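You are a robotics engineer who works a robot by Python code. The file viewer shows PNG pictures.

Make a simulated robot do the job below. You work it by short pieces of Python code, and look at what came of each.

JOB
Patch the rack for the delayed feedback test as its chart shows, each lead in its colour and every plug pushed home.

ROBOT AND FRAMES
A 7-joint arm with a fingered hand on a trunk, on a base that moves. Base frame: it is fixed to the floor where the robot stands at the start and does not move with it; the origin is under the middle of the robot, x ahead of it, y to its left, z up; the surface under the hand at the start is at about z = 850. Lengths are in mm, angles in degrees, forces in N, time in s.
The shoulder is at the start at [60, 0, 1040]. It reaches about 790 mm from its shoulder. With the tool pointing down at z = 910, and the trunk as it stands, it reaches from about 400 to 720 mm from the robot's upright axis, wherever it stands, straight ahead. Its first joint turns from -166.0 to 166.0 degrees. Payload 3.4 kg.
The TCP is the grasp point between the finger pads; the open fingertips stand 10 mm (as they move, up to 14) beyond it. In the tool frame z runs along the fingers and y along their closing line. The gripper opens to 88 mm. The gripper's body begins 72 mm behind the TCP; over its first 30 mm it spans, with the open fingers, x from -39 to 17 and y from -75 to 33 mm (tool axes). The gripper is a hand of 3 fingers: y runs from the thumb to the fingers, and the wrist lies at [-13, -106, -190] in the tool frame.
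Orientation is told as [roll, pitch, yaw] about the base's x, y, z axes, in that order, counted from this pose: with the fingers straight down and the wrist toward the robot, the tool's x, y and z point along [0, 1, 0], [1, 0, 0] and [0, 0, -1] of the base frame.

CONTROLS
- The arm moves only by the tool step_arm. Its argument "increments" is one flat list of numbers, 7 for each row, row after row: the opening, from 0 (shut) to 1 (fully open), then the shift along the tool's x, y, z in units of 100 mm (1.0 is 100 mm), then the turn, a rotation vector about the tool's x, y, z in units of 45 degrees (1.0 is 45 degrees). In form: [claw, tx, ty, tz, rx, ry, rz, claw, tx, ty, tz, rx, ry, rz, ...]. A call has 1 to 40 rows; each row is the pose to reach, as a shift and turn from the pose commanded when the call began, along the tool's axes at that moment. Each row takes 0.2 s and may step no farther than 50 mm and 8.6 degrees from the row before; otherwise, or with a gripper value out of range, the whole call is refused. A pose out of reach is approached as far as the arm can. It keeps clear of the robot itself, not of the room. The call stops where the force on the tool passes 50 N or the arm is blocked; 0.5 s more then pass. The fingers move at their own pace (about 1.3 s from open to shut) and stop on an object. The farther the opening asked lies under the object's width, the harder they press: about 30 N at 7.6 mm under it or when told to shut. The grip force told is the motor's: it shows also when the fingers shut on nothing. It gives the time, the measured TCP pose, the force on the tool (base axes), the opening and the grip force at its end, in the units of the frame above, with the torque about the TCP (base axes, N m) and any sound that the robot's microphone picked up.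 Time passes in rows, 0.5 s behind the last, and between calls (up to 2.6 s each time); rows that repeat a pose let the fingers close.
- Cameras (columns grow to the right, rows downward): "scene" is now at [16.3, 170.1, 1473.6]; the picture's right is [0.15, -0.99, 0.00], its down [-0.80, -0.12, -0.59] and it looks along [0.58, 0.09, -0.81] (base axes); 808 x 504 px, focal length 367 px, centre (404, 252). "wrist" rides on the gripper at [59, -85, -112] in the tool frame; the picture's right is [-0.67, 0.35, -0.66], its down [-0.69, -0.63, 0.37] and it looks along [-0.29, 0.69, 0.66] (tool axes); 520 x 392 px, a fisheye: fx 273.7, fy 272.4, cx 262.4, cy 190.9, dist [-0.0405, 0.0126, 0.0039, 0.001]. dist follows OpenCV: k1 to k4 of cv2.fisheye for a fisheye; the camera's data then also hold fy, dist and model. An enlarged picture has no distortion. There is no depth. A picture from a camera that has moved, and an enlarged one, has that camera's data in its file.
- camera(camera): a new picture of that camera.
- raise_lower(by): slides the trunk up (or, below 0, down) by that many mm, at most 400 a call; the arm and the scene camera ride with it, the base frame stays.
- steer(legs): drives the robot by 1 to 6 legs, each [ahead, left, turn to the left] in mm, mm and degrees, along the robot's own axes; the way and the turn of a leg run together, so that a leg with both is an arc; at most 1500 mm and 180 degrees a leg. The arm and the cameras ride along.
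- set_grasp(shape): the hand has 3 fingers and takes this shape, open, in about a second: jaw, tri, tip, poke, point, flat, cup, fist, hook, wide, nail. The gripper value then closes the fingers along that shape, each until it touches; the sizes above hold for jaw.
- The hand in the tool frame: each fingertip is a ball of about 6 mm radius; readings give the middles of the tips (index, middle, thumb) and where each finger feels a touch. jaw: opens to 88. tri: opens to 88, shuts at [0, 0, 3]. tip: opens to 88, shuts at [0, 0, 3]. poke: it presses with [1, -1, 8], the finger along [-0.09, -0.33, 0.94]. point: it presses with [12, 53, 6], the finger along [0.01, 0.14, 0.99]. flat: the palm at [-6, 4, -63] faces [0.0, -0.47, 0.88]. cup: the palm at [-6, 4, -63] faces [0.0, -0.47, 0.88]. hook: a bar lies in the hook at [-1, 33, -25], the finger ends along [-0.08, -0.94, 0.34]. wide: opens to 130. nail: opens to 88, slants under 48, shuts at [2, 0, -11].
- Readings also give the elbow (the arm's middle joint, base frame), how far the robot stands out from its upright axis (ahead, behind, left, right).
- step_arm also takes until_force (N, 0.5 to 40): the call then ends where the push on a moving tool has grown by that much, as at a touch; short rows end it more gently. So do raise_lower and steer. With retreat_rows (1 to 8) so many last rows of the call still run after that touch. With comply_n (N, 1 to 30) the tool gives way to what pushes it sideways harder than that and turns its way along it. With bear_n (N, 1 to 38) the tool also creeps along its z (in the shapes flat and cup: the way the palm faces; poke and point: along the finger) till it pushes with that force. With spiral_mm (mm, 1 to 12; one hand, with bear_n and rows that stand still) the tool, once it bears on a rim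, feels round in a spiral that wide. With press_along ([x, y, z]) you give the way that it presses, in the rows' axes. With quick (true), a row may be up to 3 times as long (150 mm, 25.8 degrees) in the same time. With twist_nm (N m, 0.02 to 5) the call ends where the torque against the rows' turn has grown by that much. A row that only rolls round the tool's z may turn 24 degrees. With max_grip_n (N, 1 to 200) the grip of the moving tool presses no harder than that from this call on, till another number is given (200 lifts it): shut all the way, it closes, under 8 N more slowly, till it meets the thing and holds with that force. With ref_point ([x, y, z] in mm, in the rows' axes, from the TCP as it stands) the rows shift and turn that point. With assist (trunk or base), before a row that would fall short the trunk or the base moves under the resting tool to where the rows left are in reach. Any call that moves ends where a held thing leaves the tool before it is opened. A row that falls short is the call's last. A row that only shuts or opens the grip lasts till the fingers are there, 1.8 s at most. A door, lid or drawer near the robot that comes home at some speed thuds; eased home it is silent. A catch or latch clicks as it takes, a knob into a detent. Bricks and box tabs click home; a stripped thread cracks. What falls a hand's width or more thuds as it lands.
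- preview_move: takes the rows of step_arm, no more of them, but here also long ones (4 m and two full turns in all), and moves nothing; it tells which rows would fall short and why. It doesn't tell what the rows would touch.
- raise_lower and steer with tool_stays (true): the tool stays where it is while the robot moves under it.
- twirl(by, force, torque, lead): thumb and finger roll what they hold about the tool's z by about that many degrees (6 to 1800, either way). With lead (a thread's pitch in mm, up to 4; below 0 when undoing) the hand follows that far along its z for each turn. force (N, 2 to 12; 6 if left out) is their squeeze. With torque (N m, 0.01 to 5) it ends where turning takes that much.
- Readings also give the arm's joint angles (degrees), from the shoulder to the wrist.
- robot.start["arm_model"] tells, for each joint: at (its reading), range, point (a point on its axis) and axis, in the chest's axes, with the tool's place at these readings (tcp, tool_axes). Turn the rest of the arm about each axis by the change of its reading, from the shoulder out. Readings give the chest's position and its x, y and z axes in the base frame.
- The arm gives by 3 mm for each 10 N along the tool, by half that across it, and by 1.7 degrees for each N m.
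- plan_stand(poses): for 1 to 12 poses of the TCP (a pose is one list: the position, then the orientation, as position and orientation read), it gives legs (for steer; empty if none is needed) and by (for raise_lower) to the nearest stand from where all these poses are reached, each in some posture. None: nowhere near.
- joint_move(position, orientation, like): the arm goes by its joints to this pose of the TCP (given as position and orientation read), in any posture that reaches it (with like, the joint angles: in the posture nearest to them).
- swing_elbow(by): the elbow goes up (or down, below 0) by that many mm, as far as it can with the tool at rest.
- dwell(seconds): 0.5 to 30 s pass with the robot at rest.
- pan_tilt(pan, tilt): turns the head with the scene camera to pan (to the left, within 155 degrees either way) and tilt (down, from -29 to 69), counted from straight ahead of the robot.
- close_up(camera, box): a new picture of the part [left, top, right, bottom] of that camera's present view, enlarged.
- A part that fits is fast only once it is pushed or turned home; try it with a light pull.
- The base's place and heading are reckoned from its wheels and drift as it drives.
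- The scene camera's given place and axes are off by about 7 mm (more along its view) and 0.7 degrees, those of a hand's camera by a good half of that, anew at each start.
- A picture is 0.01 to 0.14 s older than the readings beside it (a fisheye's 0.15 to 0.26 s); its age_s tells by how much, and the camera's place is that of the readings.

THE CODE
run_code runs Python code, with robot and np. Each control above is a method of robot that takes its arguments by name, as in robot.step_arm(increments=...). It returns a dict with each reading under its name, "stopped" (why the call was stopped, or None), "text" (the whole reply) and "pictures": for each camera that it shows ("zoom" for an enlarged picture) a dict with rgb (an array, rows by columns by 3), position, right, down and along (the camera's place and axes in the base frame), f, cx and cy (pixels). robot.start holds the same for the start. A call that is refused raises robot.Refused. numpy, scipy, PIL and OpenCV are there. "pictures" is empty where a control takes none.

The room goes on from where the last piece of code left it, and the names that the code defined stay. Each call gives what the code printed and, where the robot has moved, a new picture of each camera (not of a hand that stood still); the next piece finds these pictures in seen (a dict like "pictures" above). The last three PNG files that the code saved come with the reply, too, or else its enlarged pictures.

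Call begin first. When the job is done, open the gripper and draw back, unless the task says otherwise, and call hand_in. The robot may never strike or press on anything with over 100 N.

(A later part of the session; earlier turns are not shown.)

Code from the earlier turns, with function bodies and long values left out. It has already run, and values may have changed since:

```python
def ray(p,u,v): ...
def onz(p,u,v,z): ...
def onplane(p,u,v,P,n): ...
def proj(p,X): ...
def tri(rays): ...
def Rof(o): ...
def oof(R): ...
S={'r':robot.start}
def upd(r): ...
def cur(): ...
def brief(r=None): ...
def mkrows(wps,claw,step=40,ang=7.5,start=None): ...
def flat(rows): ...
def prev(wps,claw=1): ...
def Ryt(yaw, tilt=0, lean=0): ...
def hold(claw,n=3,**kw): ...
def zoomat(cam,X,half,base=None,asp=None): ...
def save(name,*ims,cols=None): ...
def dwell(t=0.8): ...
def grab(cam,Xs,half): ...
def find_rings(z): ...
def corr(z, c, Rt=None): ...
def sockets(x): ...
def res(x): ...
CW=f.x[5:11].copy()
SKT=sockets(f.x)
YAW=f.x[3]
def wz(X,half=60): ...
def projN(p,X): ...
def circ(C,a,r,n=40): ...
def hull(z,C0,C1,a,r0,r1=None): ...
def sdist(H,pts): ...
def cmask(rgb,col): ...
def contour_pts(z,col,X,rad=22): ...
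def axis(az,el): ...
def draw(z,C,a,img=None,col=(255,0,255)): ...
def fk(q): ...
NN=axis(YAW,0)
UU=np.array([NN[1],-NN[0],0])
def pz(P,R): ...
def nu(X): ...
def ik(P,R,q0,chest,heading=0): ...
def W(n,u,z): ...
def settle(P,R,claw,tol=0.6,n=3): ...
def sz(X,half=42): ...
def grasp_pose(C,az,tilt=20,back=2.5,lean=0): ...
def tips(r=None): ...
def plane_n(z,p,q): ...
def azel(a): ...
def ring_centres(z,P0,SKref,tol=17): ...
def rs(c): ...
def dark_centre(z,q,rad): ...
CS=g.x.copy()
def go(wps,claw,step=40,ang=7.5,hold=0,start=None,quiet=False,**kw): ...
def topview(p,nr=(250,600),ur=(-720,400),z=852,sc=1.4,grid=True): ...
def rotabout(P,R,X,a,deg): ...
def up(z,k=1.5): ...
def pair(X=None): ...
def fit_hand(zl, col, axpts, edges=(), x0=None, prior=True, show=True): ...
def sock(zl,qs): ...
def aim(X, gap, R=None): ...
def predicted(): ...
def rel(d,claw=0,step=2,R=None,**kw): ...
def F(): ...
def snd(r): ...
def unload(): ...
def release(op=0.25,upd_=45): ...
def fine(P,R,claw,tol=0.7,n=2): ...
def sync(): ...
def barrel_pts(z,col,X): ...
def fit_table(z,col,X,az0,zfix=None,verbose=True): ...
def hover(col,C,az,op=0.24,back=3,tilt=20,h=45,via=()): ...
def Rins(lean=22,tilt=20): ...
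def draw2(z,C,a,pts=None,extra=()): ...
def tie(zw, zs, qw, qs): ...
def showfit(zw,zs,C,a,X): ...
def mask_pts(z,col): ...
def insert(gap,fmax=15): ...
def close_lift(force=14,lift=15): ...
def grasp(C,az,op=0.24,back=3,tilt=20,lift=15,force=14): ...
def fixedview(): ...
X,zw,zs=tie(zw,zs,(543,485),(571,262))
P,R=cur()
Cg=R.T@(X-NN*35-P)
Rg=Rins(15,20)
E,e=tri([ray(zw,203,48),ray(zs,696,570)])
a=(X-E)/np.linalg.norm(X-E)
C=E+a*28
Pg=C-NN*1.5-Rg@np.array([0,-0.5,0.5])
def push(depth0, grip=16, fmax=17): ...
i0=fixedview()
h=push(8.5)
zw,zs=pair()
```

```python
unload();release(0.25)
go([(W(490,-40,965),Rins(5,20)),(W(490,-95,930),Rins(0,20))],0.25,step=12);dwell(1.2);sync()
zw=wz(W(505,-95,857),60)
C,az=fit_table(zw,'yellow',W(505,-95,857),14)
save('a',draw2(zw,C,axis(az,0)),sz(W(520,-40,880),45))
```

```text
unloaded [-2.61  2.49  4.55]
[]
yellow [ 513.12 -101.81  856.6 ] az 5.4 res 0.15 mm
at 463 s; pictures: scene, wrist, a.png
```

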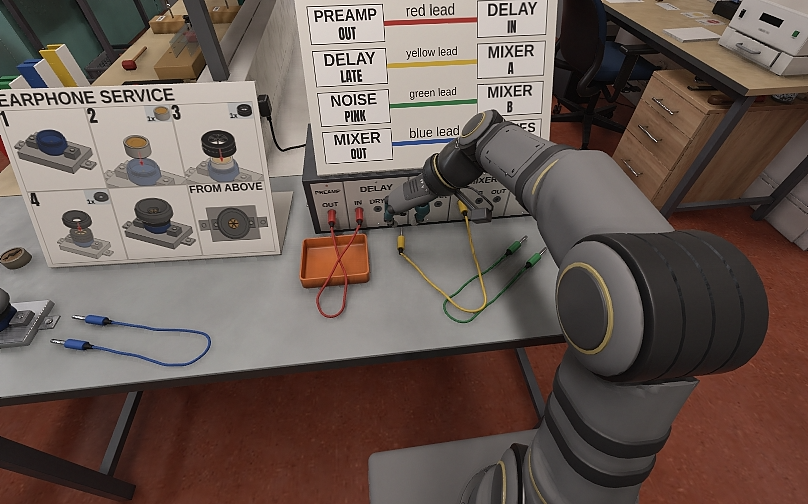

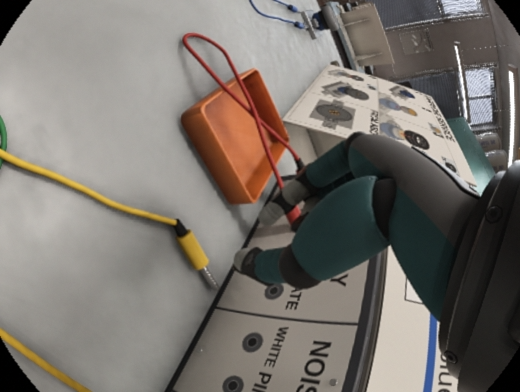

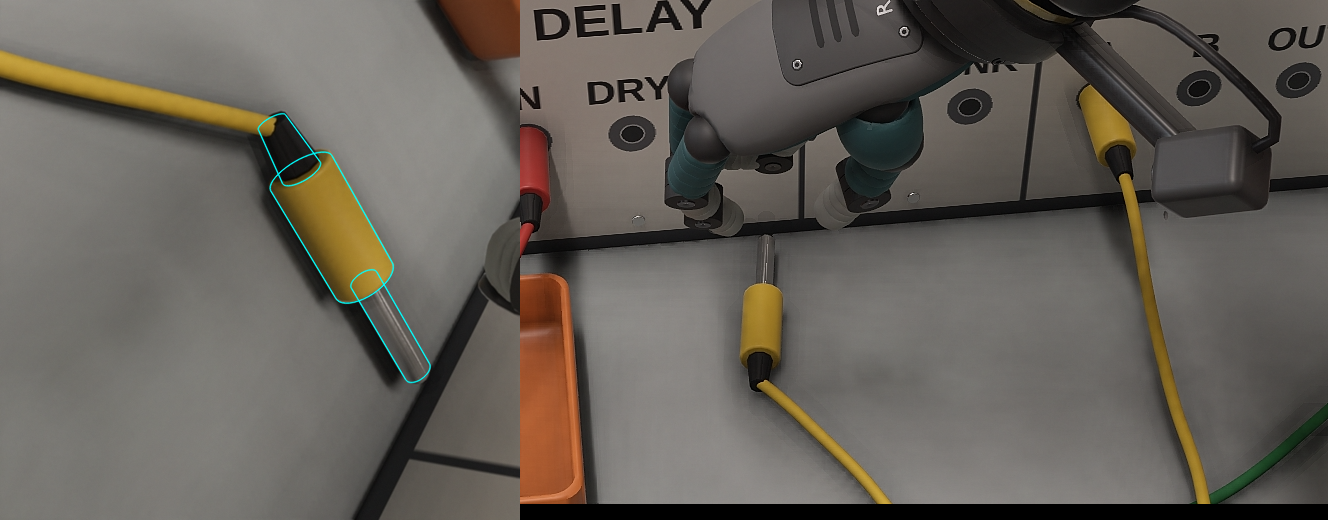

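```python
def close_lift(force=7,lift=15,dn=0):
    hold(0,7,max_grip_n=force);tips()
    rel(np.array([0,0,lift])-NN*dn,step=5);dwell(0.6);tips()
    return fixedview()
def grasp(C,az,op=0.24,back=1.5,tilt=20,lift=15,force=7,dn=0):
    Pg,Rg=grasp_pose(C,az,tilt=tilt,back=back)
    go([(Pg+[0,0,16],Rg)],op,step=8);dwell(0.7);sync()
    r=go([(Pg+[0,0,-3],Rg)],op,step=1.5,until_force=2.5,quiet=True);sync();print('down',r['stopped'] is not None,cur()[0]-Pg,r.get('touch'))
    i0=fixedview()
    if cur()[0][2]-Pg[2]>4: print('TOO HIGH');return [i0]
    return [i0,close_lift(force,lift,dn)]
C,az,z=hover('yellow',C,az,op=0.25,back=1.5,h=42)
ims=grasp(C,az,op=0.25,dn=12)
save('c',draw2(z,C,axis(az,0)),*ims)
ft=np.array(S['r']['fingertips'])
if len(ims)==2 and ft[0][1]-ft[2][1]>18:
    DX=X-SKT['A'];tgt=SKT['LATE']+DX
    go([(tgt-NN*68+[0,0,-15],Rins(8,20)),(tgt-NN*64+[0,0,3],Rins(15,20))],0,step=7,ang=3);dwell(1);tips();sync()
    zw,zs=pair();save('a',zw);save('b',zs)
```

```text
yellow [ 513.65 -101.5   856.6 ] az 5.5 res 0.21 mm
down True [-0.47  0.17  1.04] [None, None, [2.3, -20.6, 9.4]]
{'position': [471.1, 221.7, 861.1], 'force': [-0.5, -1.0, 2.9], 'torque': [0.0, -0.04, 0.01], 'gripper_width': 11.1, 'finger_force': 3.2, 'fingertips': [[-0.1, 11.0, 2.7], [-6.8, -2.7, -45.0], [0.5, -11.8, 2.0]], 'touch': [[0.6, 8.4, 5.0], None, [0.9, -9.5, 4.6]]}
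{'position': [457.3, 220.1, 874.3], 'force': [0.0, 0.0, -0.6], 'torque': [0.03, 0.01, -0.01], 'gripper_width': 10.2, 'finger_force': 3.2, 'fingertips': [[-0.1, 11.0, 2.7], [-8.0, -3.3, -45.5], [0.5, -11.8, 2.0]], 'touch': [[-0.5, 6.5, 3.2], None, [0.2, -6.2, 3.2]]}
{'position': [459.5, 218.3, 910.8], 'force': [0.3, -0.4, -1.3], 'torque': [0.02, -0.01, 0.01], 'gripper_width': 10.1, 'finger_force': 2.8, 'fingertips': [[-0.1, 11.0, 2.7], [-8.0, -3.3, -45.5], [0.5, -11.8, 2.0]], 'touch': [[-0.3, 6.9, 3.2], None, [0.3, -7.4, 2.3]]}
at 478 s; pictures: scene, wrist, c.png, a.png, b.png
```

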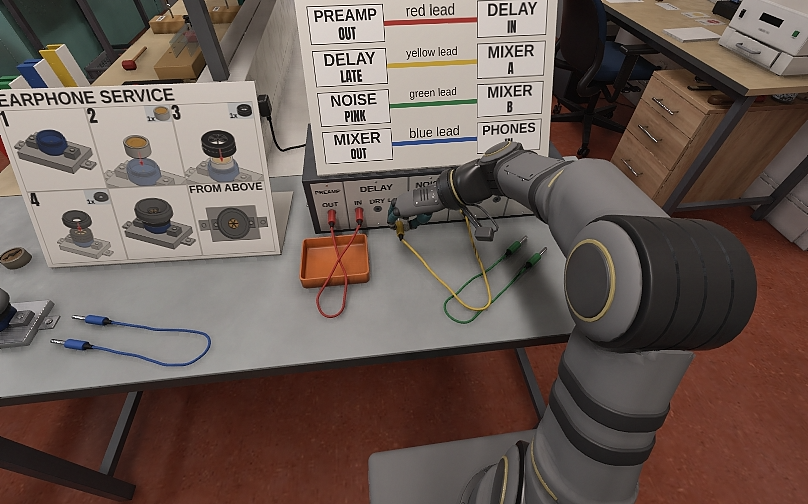

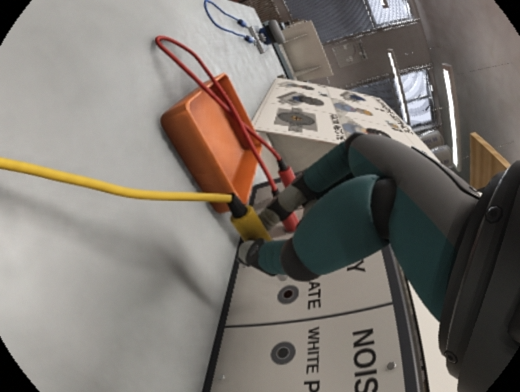

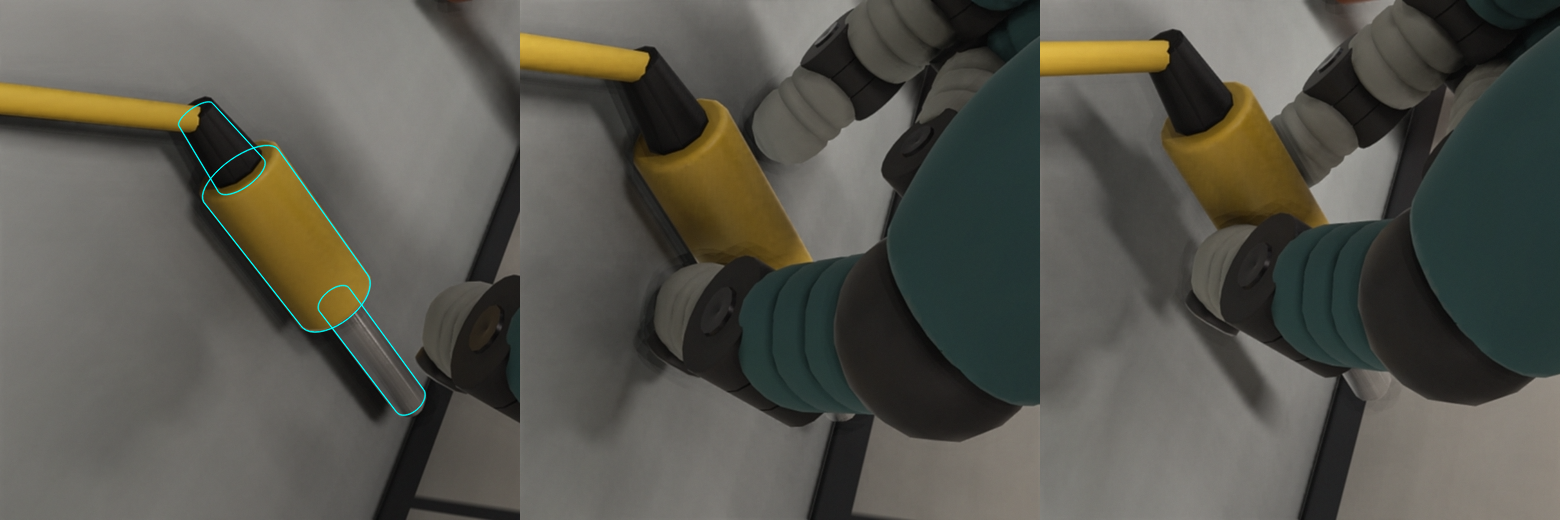

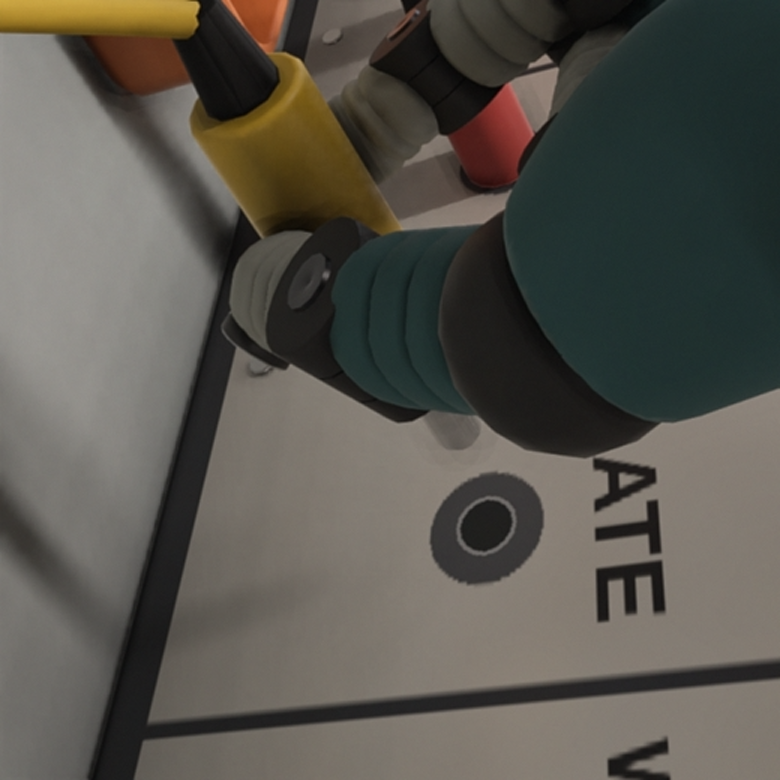

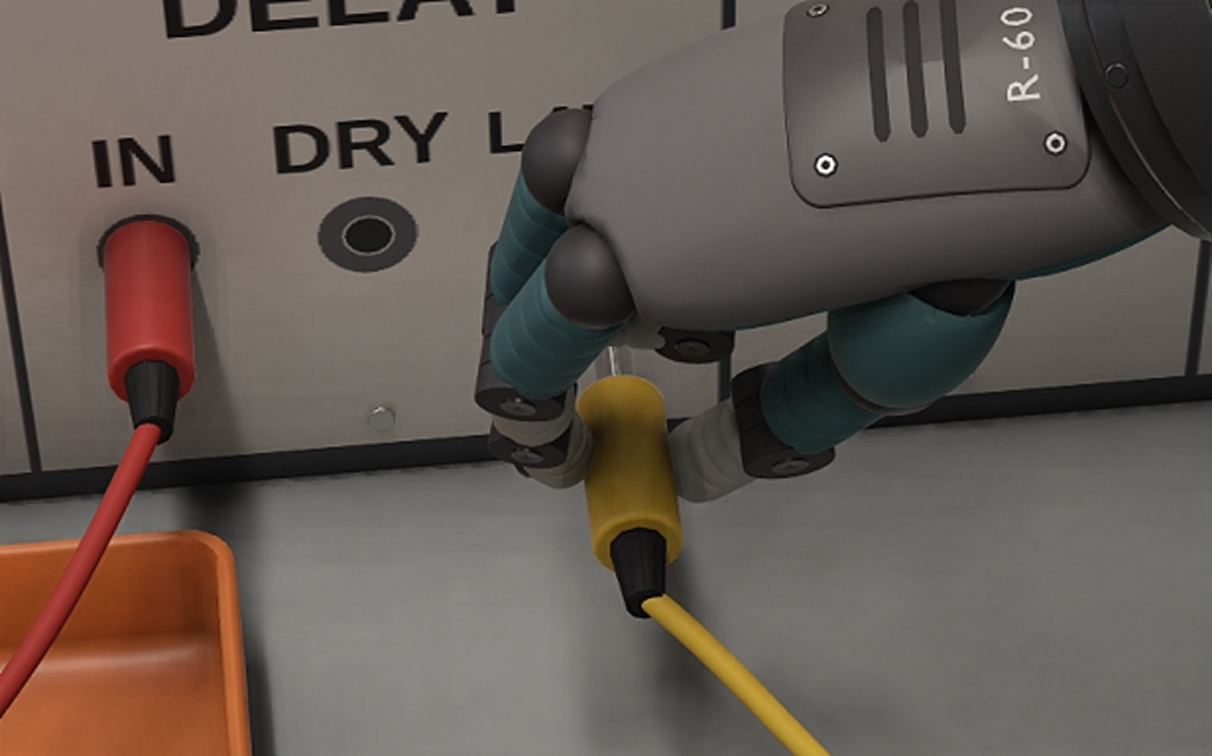

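```python
def qs_from(z,q,du): return proj(z,onplane(z,*q,SKT['A']+DX,NN)+UU*du)
def pair(X=None):
    P,R=cur()
    zw=up(robot_zoom('wrist',[196,180,336,320]));zs=up(sz(P+NN*22 if X is None else X,32))
    return zw,zs
def robot_zoom(cam,box): return corr(robot.close_up(camera=cam,box=box)['pictures']['zoom'],CW if cam=='wrist' else CS)
X,zw,zs=tie(zw,zs,(487,526),qs_from(zs,(367,235),36))
C,a=fit_hand([zw,zs],'yellow',[(0,(457,426),42),(1,(645,603),-28)],[(0,(196,140),7),(0,(258,232),7),(0,(310,78),7),(0,(397,226),7),(1,(578,410),7),(1,(592,540),7),(1,(665,405),7),(1,(681,530),7)])
showfit(zw,zs,C,a,X)
if abs(azel(a)[0]-YAW)<4 and abs(azel(a)[1])<5:
    Pa,Ra=aim(X,6);print(oof(Ra));go([(Pa,Ra)],0,step=4,ang=2.5);dwell(1);sync()
    zw,zs=pair();save('a',zw);save('b',zs)
```

```text
socket [ 560.39 -101.27  908.31] [0.27 0.27]
inhand [ 1.75 -0.39 -1.53 19.15  0.18] world az/el [13.5  0.9] cost 15.5 tip [540.95 -99.95 912.48]
tip-socket [-19.44   1.32   4.17]
[-19.1  -14.86 103.8 ]
at 481 s; pictures: scene, wrist, f.png, a.png, b.png
```

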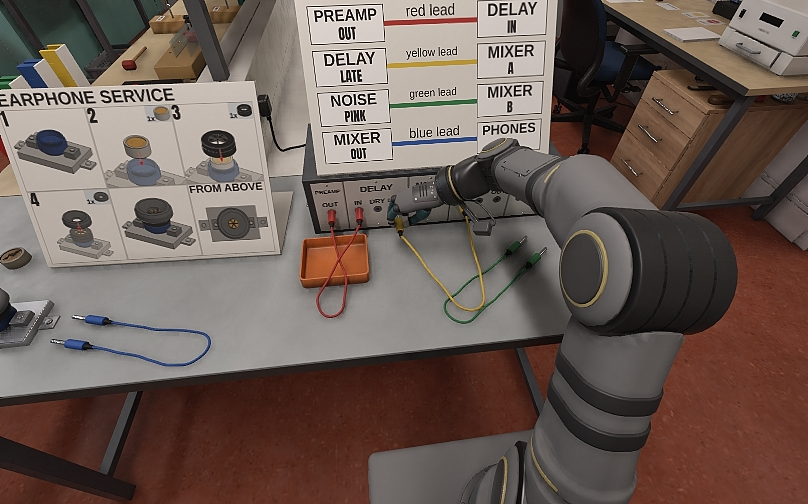

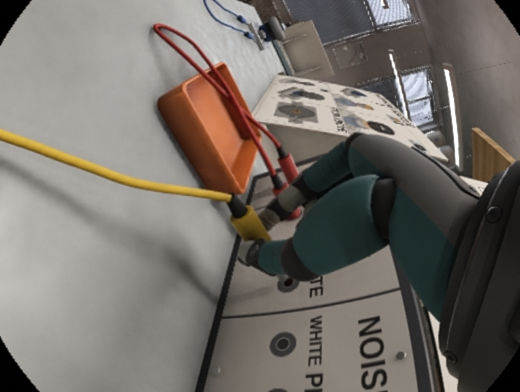

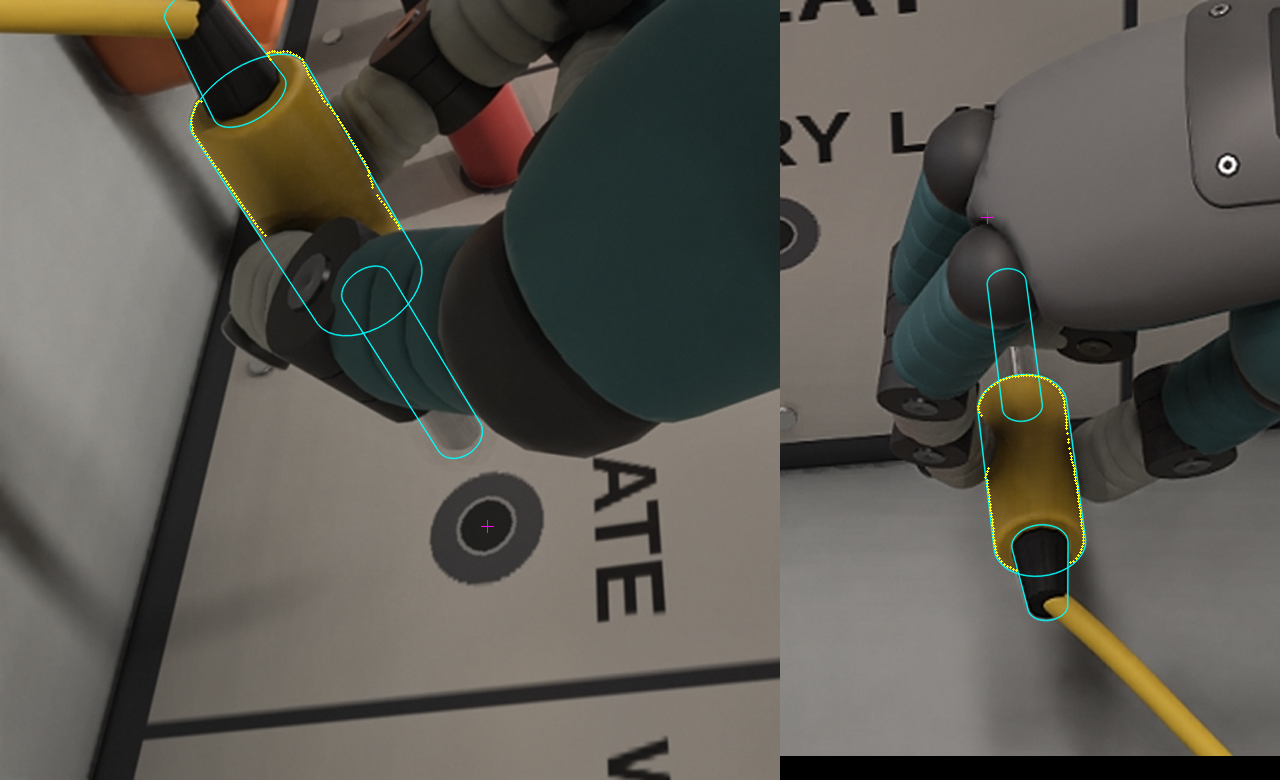

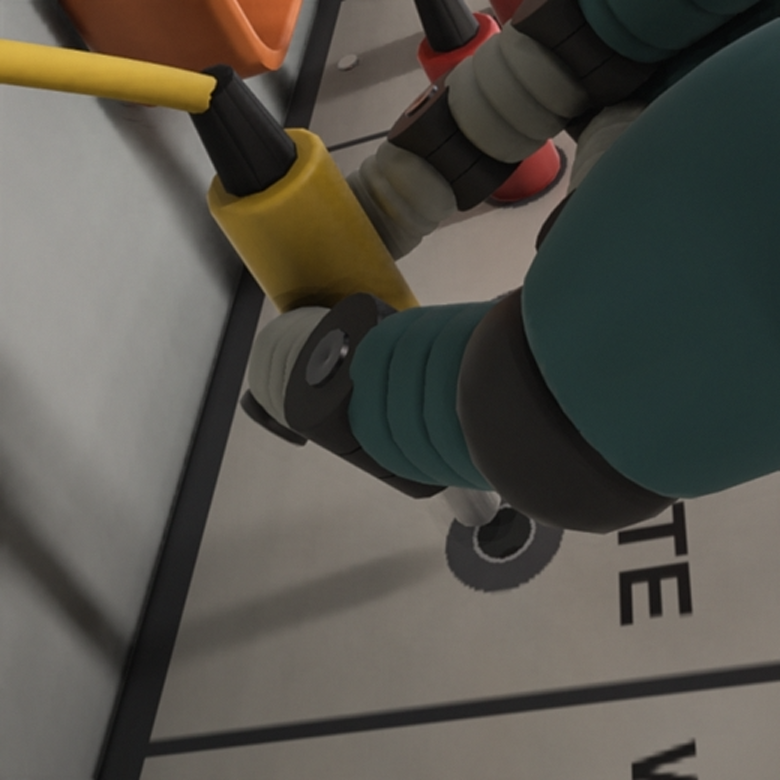

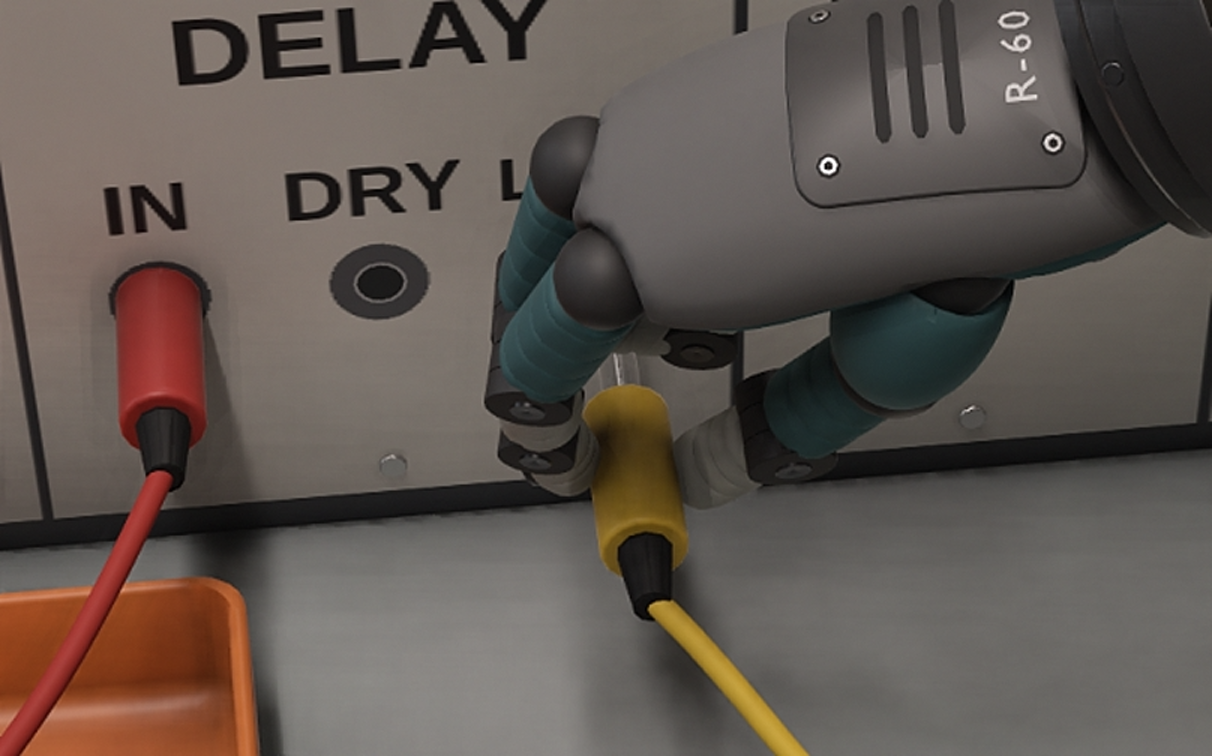

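```python
def feed(gap,depth=19,grip=12):
    P0=cur()[0]
    r=rel(NN*(gap+9),step=1,until_force=3,quiet=True);dwell(0.6)
    t=(cur()[0]-P0)@NN-gap;print('first',r['stopped'] is not None,round(t,1),F())
    if t<5.5: return None
    hold(0,2,max_grip_n=grip);cmd=9 if not r['stopped'] else t
    while cmd<depth:
        r=rel(NN*3.3,step=1,until_force=7,hold=2,quiet=True);cmd+=3.3;ft=np.array(r['fingertips'])
        t=(cur()[0]-P0)@NN-gap;print(round(t,1),F(),r['finger_force'],'gap %.1f'%(ft[0][1]-ft[2][1]),'x',ft[0][0],ft[2][0])
        if r['stopped'] or np.abs(F()[1:]).max()>3.5 or F()[0]<-8: break
    return t
X,zw,zs=tie(zw,zs,(505,535),qs_from(zs,(380,281),36))
C,a=fit_hand([zw,zs],'yellow',[(0,(476,502),42),(0,(215,87),-28),(1,(652,606),-28)],x0=S['x'],prior=False)
showfit(zw,zs,C,a,X)
e=nu(C+a*45-X)
if np.abs(e[1:]).max()<3 and abs(azel(a)[0]-YAW)<2.5:
    rel(-UU*e[1]-np.array([0,0,e[2]]),hold=1);dwell(0.5)
    t=feed(-e[0]);sync()
    zw,zs=pair();save('a',zw,zs['rgb'][:,250:900])
```

```text
socket [ 560.34 -100.83  909.41] [0.41 0.41]
inhand [ 1.45 -0.87 -1.27 19.29  1.07] world az/el [14.9  0.5] cost 8.4 tip [ 555.72 -100.66  908.36]
tip-socket [-4.62  0.17 -1.04]
first False 8.3 [-0.45  0.27 -0.27]
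11.2 [-1.76  0.59 -0.27] 11.9 gap 20.9 x 1.1 -0.5
13.6 [-4.52  0.12 -0.07] 12.1 gap 21.1 x 1.1 0.1
15.7 [-3.23  0.41 -0.87] 11.9 gap 21.1 x 1.1 0.1
20.8 [-5.93  0.49  0.19] 12.1 gap 21.1 x 1.1 0.1
at 492 s; pictures: scene, wrist, f.png, a.png
```

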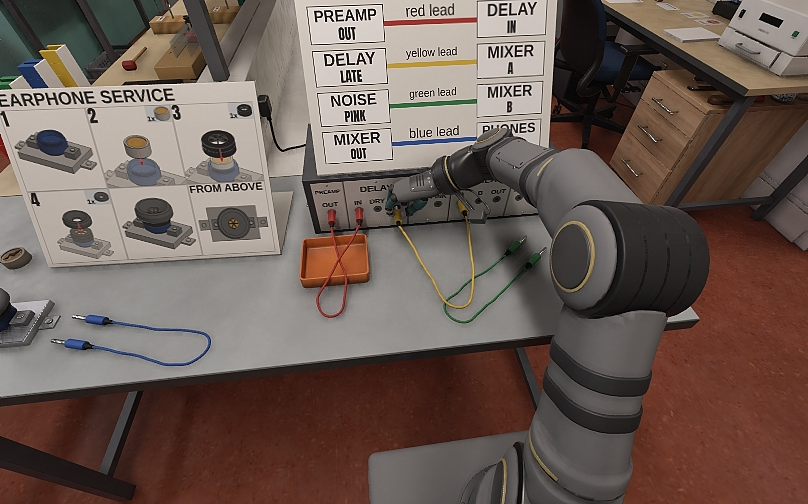

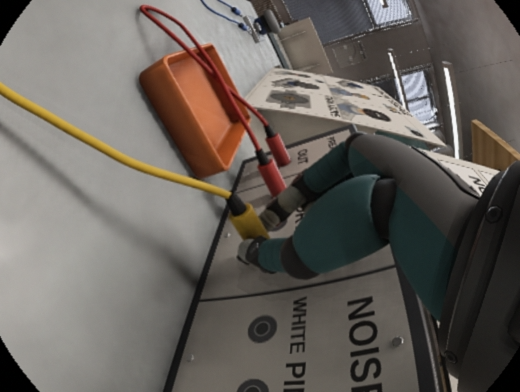

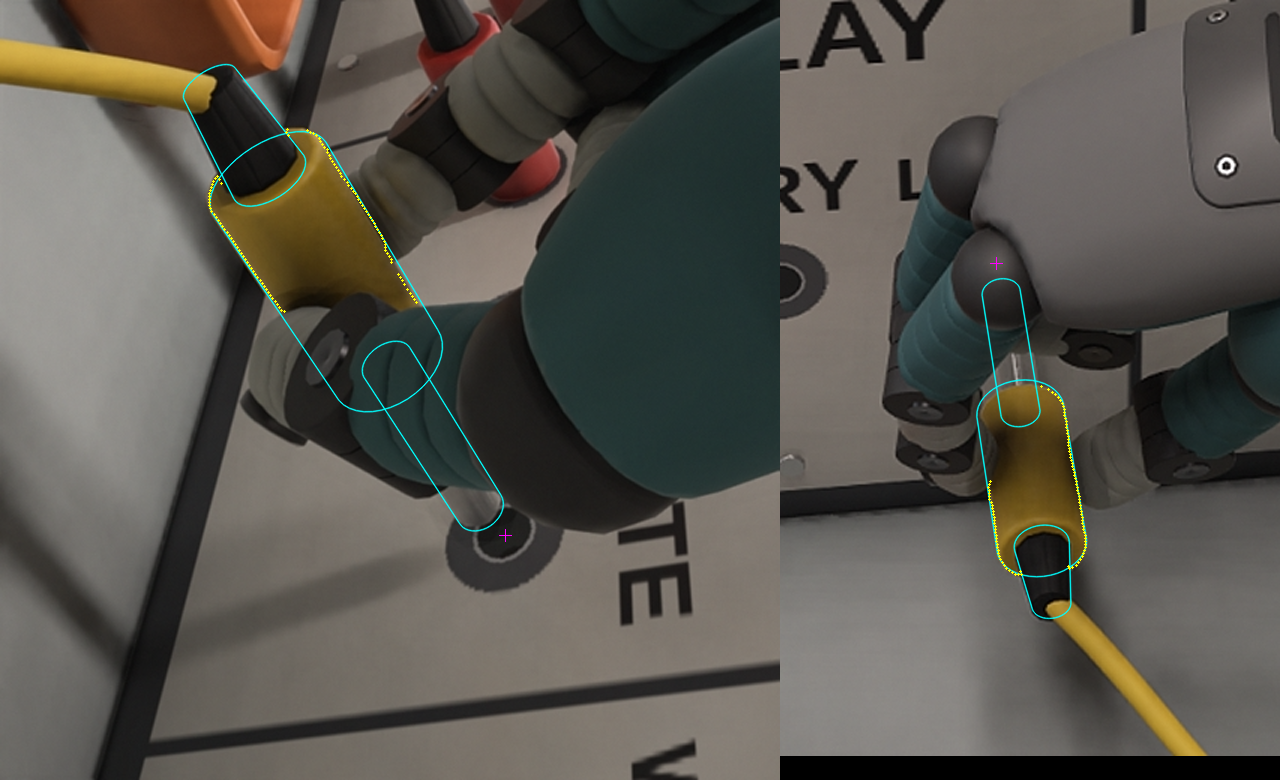

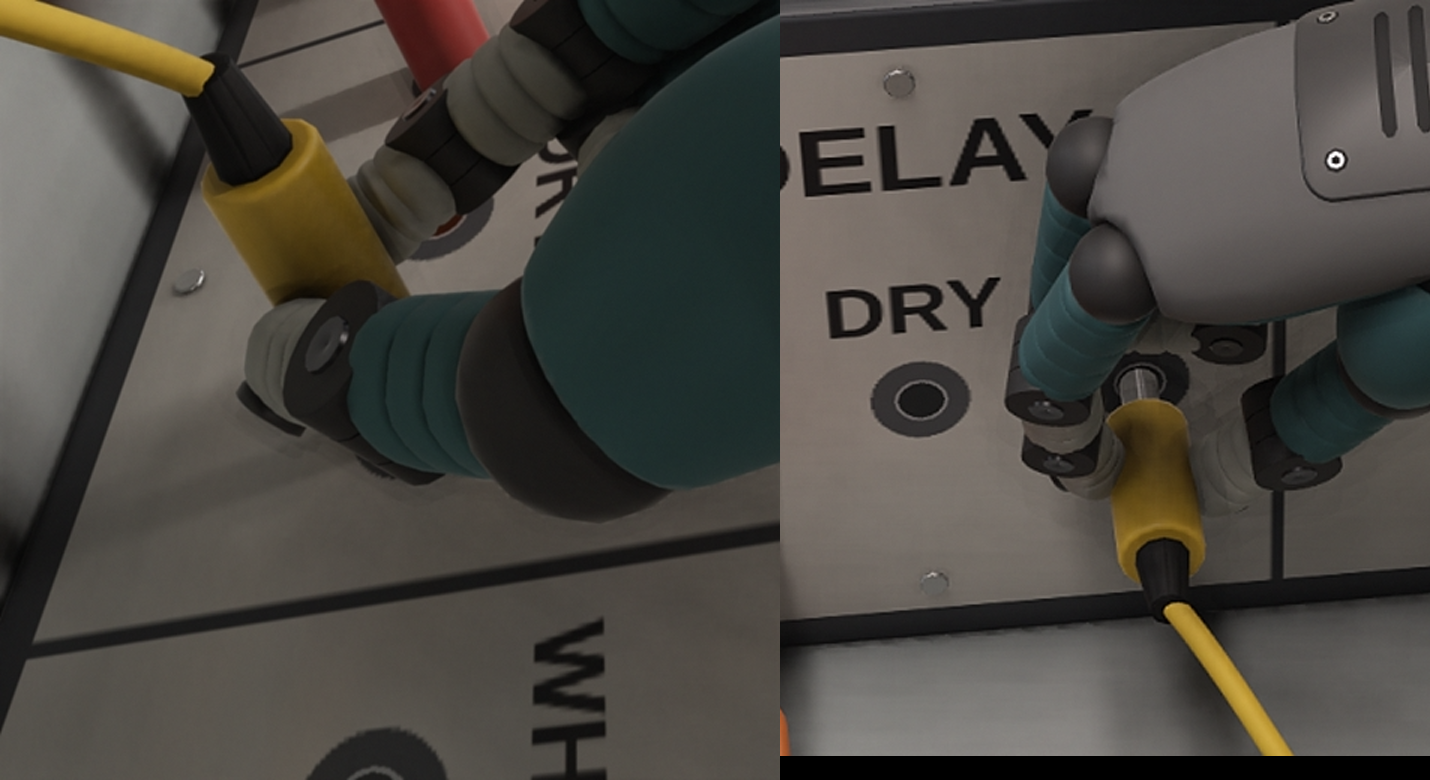

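```python
def regrip(backmm,tilt_add=4,deeper=0,op=0.22):
    unload()
    hold(op,4,max_grip_n=7);P,R=cur()
    P2,R2=rotabout(P,R,P+R@[0,0,2],R[:,1],-tilt_add)
    go([(P2-NN*backmm+R[:,2]*deeper,R2)],op,step=2,ang=2,hold=1,until_force=3)
    hold(0,6,max_grip_n=7);tips();print(F(),S['r']['orientation'])
regrip(5.5)
h=push(20);print(h)
zw,zs=pair();save('a',zw,zs['rgb'][:,250:900])
```

```text
unloaded [-2.64  1.22 -1.38]
{'position': [490.7, 226.0, 908.9], 'force': [0.0, -1.3, 0.1], 'torque': [0.0, 0.03, -0.01], 'gripper_width': 8.6, 'finger_force': 7.0, 'fingertips': [[-0.5, 10.6, 2.7], [-7.0, -3.1, -48.1], [0.7, -10.3, 3.3]], 'touch': [[0.3, 7.4, 3.3], None, [-0.4, -6.2, 2.9]]}
[-0.05  0.56  0.08] [-23.3, -14.8, 103.8]
21.0 [-4.    2.34 -0.23] 16.1 gap 20.3 x 0.7 0.7 [np.float64(-0.5), np.float64(-0.4)] [] 
23.8 [-9.93  1.81  0.22] 16.0 gap 20.2 x 0.7 3.2 [np.float64(-0.3), np.float64(1.0)] [] 
25.0 [-13.     2.95   0.31] 16.5 gap 20.3 x 2.2 3.2 [np.float64(-1.0), np.float64(-0.5)] [] 
27.8 [-12.16   2.72   0.09] 16.0 gap 20.3 x 2.2 3.2 [np.float64(-0.1), np.float64(0.2)] [] 
28.7 [-11.49   2.95  -0.35] 16.3 gap 20.3 x 2.2 3.2 [np.float64(-0.7), np.float64(-0.7)] [] 
32.3 [-9.42  1.81 -0.01] 16.6 gap 20.3 x 2.2 1.2 [np.float64(-0.1), np.float64(1.1)] [] 
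34.6 [-10.55   2.37  -0.19] 16.4 gap 20.3 x 2.2 1.2 [np.float64(0.2), np.float64(0.8)] [('heard', 'snap')] 
34.9 [-13.58   2.87   0.39] 16.2 gap 20.3 x 2.2 1.2 [np.float64(-0.4), np.float64(1.1)] [] 
37.1 [-18.05   3.12   0.13] 16.3 gap 20.1 x 2.2 3.8 [np.float64(0.1), np.float64(0.4)] [] 
[('heard', 'snap')]
at 509 s; pictures: scene, wrist, a.png
```

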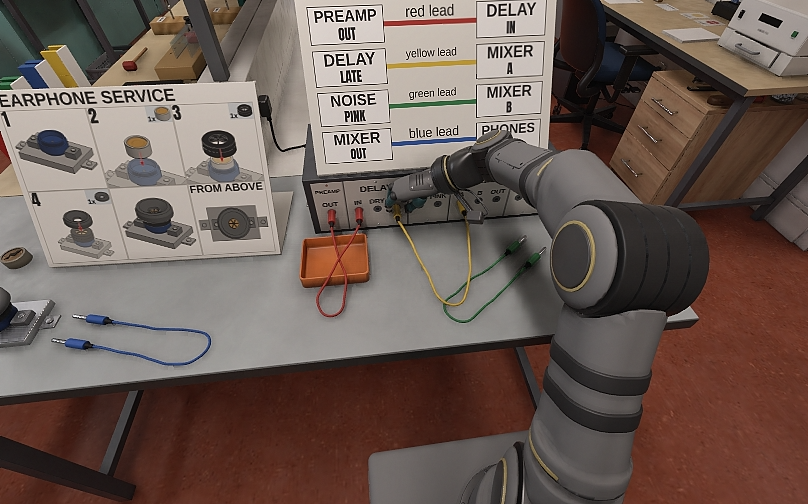

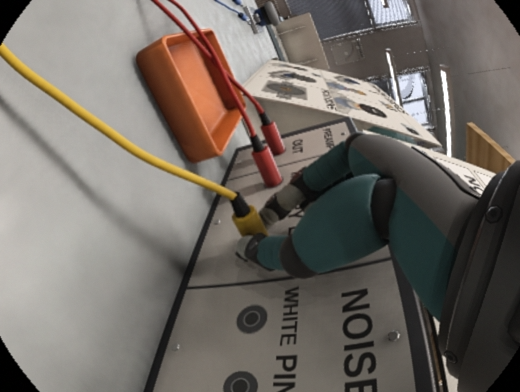

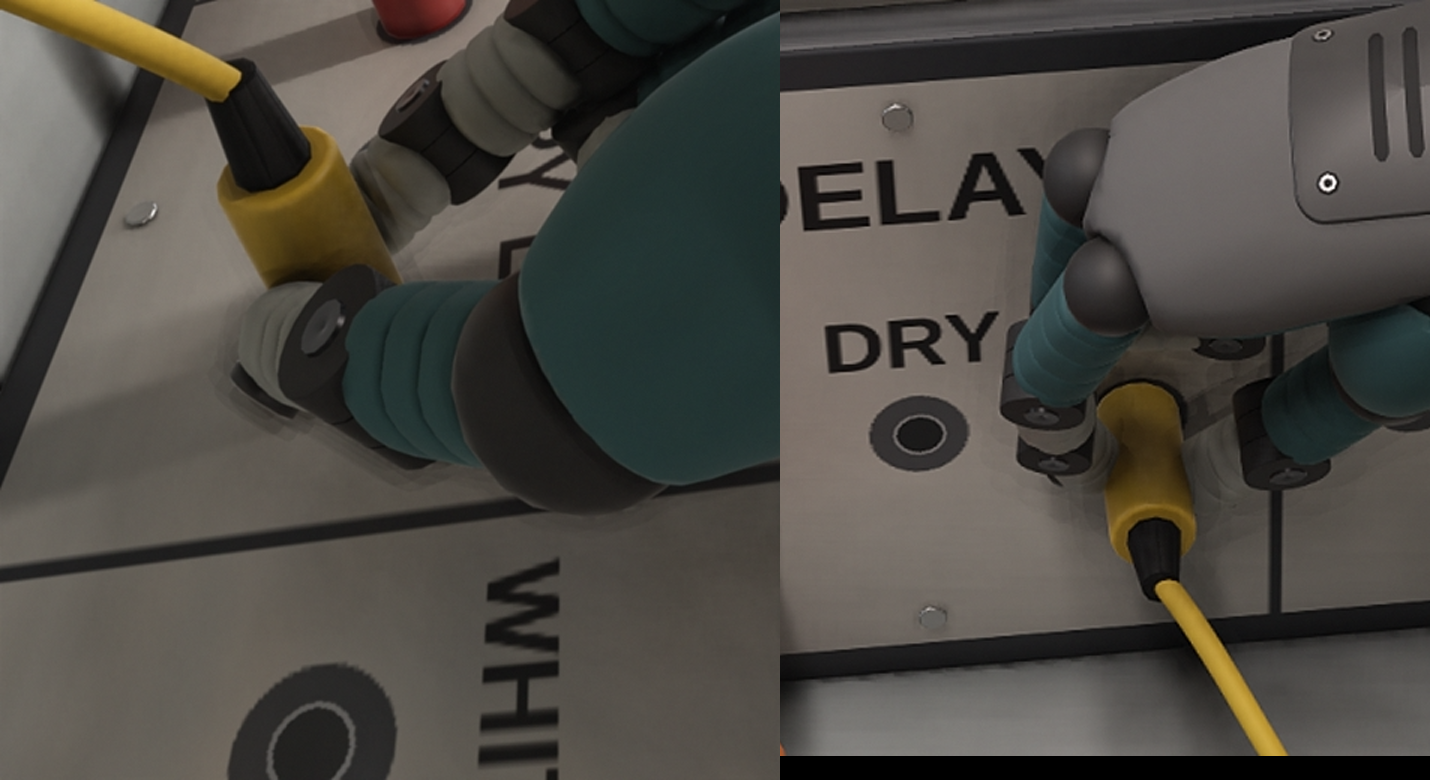

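```python
unload();release(0.24)
go([(W(490,-60,990),Rins(5,20)),(W(440,150,975),Ryt(70,20)),(W(420,175,945),Ryt(55,20))],0.25,step=18);dwell(1.2);sync();brief()
zw=wz(W(470,130,857),75)
G1,ag1=fit_table(zw,'green',W(476,116,857),-37);G2,ag2=fit_table(zw,'green',W(440,143,857),-37)
im=draw2(zw,G1,axis(ag1,0))
zs=sz(W(450,0,880),80)
save('a',draw2(dict(zw,rgb=im),G2,axis(ag2,0)),zs)
```

```text
unloaded [-2.63  1.81 -0.51]
[]
{'stopped': None, 'time': 521.2, 'position': array([451.58, -68.56, 944.46]), 'orientation': array([-20.07,  -0.3 ,  55.26]), 'force': [0.0, 0.5, -0.2], 'torque': [-0.02, 0.01, -0.01], 'gripper_width': 22.0, 'finger_force': 0.1, 'joint angles': [41.4, -3.4, 1.1, 112.1, 43.3, 54.2, -108.5], 'elbow': [70.5, 8.7, 1191.8]}
green [474.31 112.69 856.6 ] az -39.3 res 0.25 mm
green [438.58 140.34 856.6 ] az -38.3 res 0.19 mm
at 521 s; pictures: scene, wrist, a.png
```

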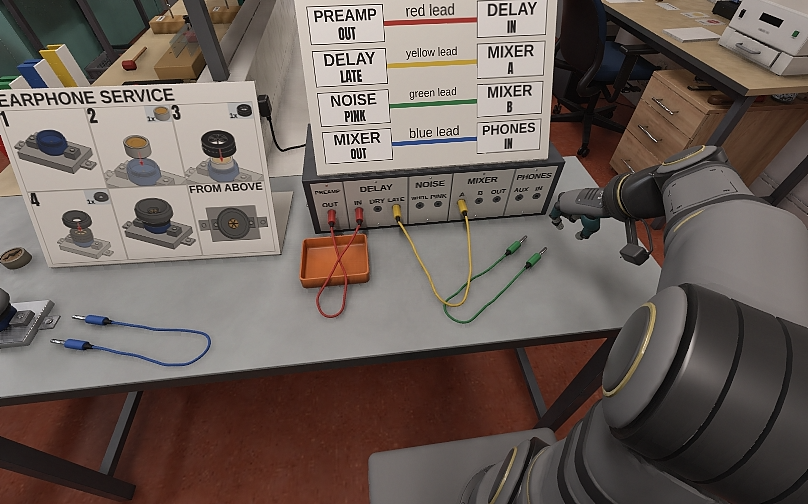

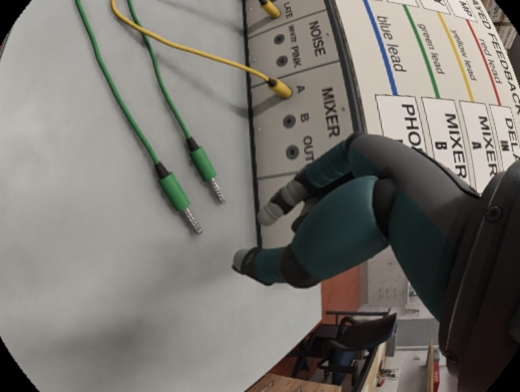

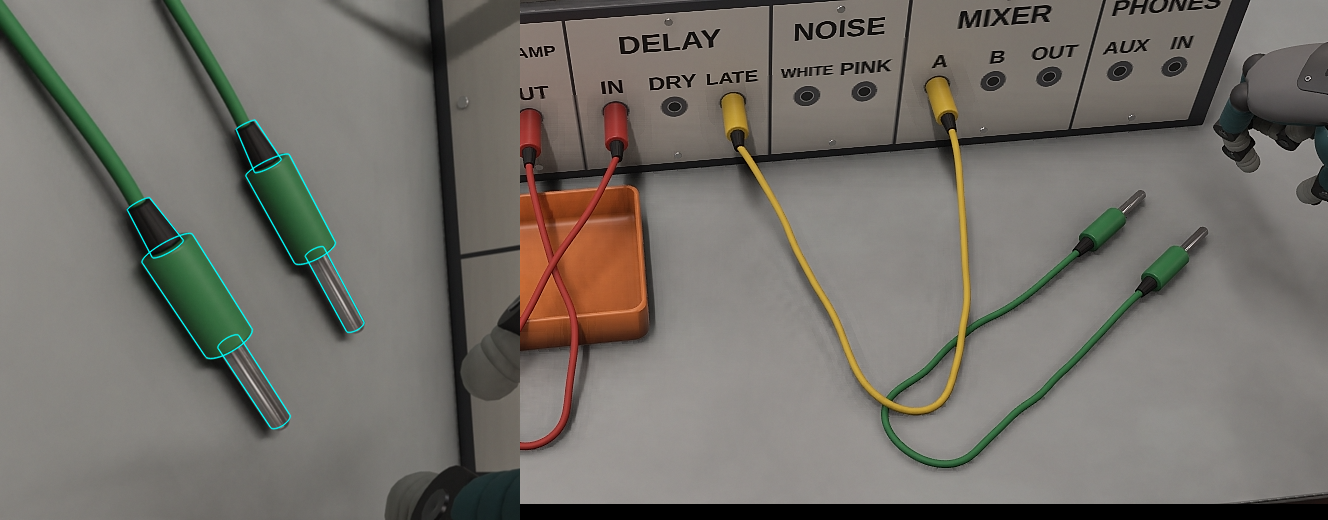

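```python
C,az,z=hover('green',G1,ag1,op=0.25,back=2.5)
ims=grasp(C,az,op=0.25,back=2.5)
save('c',draw2(z,C,axis(az,0)),*ims)
ft=np.array(S['r']['fingertips'])
if len(ims)==2 and ft[0][1]-ft[2][1]>18:
    tgt=SKT['B']+DX;P,R=cur()
    go([(P+[0,0,20]+UU*15,R),(W(485,105,915),Ryt(85,20)),(tgt-NN*64+[0,0,2],Rins(22,20))],0,step=7,ang=3.5);dwell(1);tips();sync();brief()
    zw,zs=pair();save('a',zw);save('b',zs)
```

```text
green [475.27 115.7  856.6 ] az -38.3 res 0.14 mm
down True [-0.07 -0.17  1.09] [None, None, [2.7, -21.2, 10.3]]
{'position': [486.9, 4.3, 859.8], 'force': [0.9, 0.5, -0.2], 'torque': [0.05, -0.01, 0.0], 'gripper_width': 9.9, 'finger_force': 2.9, 'fingertips': [[0.8, 9.8, 4.1], [-7.5, -2.7, -44.7], [-0.4, -12.8, 2.0]], 'touch': [[0.9, 7.6, 5.8], None, [0.2, -8.2, 3.3]]}
{'position': [486.5, 3.5, 877.3], 'force': [0.3, 0.1, 1.1], 'torque': [0.04, -0.01, 0.03], 'gripper_width': 9.8, 'finger_force': 3.3, 'fingertips': [[0.8, 9.8, 4.1], [-7.5, -2.7, -44.7], [-0.4, -12.8, 2.0]], 'touch': [[1.3, 5.2, 2.9], None, [0.1, -8.2, 3.2]]}
{'position': [498.5, 59.4, 908.6], 'force': [0.6, 0.6, -0.4], 'torque': [0.03, -0.03, -0.02], 'gripper_width': 9.9, 'finger_force': 3.4, 'fingertips': [[0.8, 9.8, 4.1], [-7.5, -2.7, -44.7], [-0.4, -12.8, 2.0]], 'touch': [[0.5, 6.6, 3.2], None, [-0.3, -7.6, 3.1]]}
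{'stopped': None, 'time': 538.3, 'position': array([498.6 ,  58.97, 908.52]), 'orientation': array([-20.18, -22.01, 104.1 ]), 'force': [0.6, 0.6, -0.4], 'torque': [0.03, -0.03, -0.02], 'gripper_width': 9.9, 'finger_force': 3.4, 'joint angles': [41.1, 29.2, 12.8, 87.2, 54.3, 85.0, -137.7], 'elbow': [199.0, -49.0, 1144.2]}
at 538 s; pictures: scene, wrist, c.png, a.png, b.png
```

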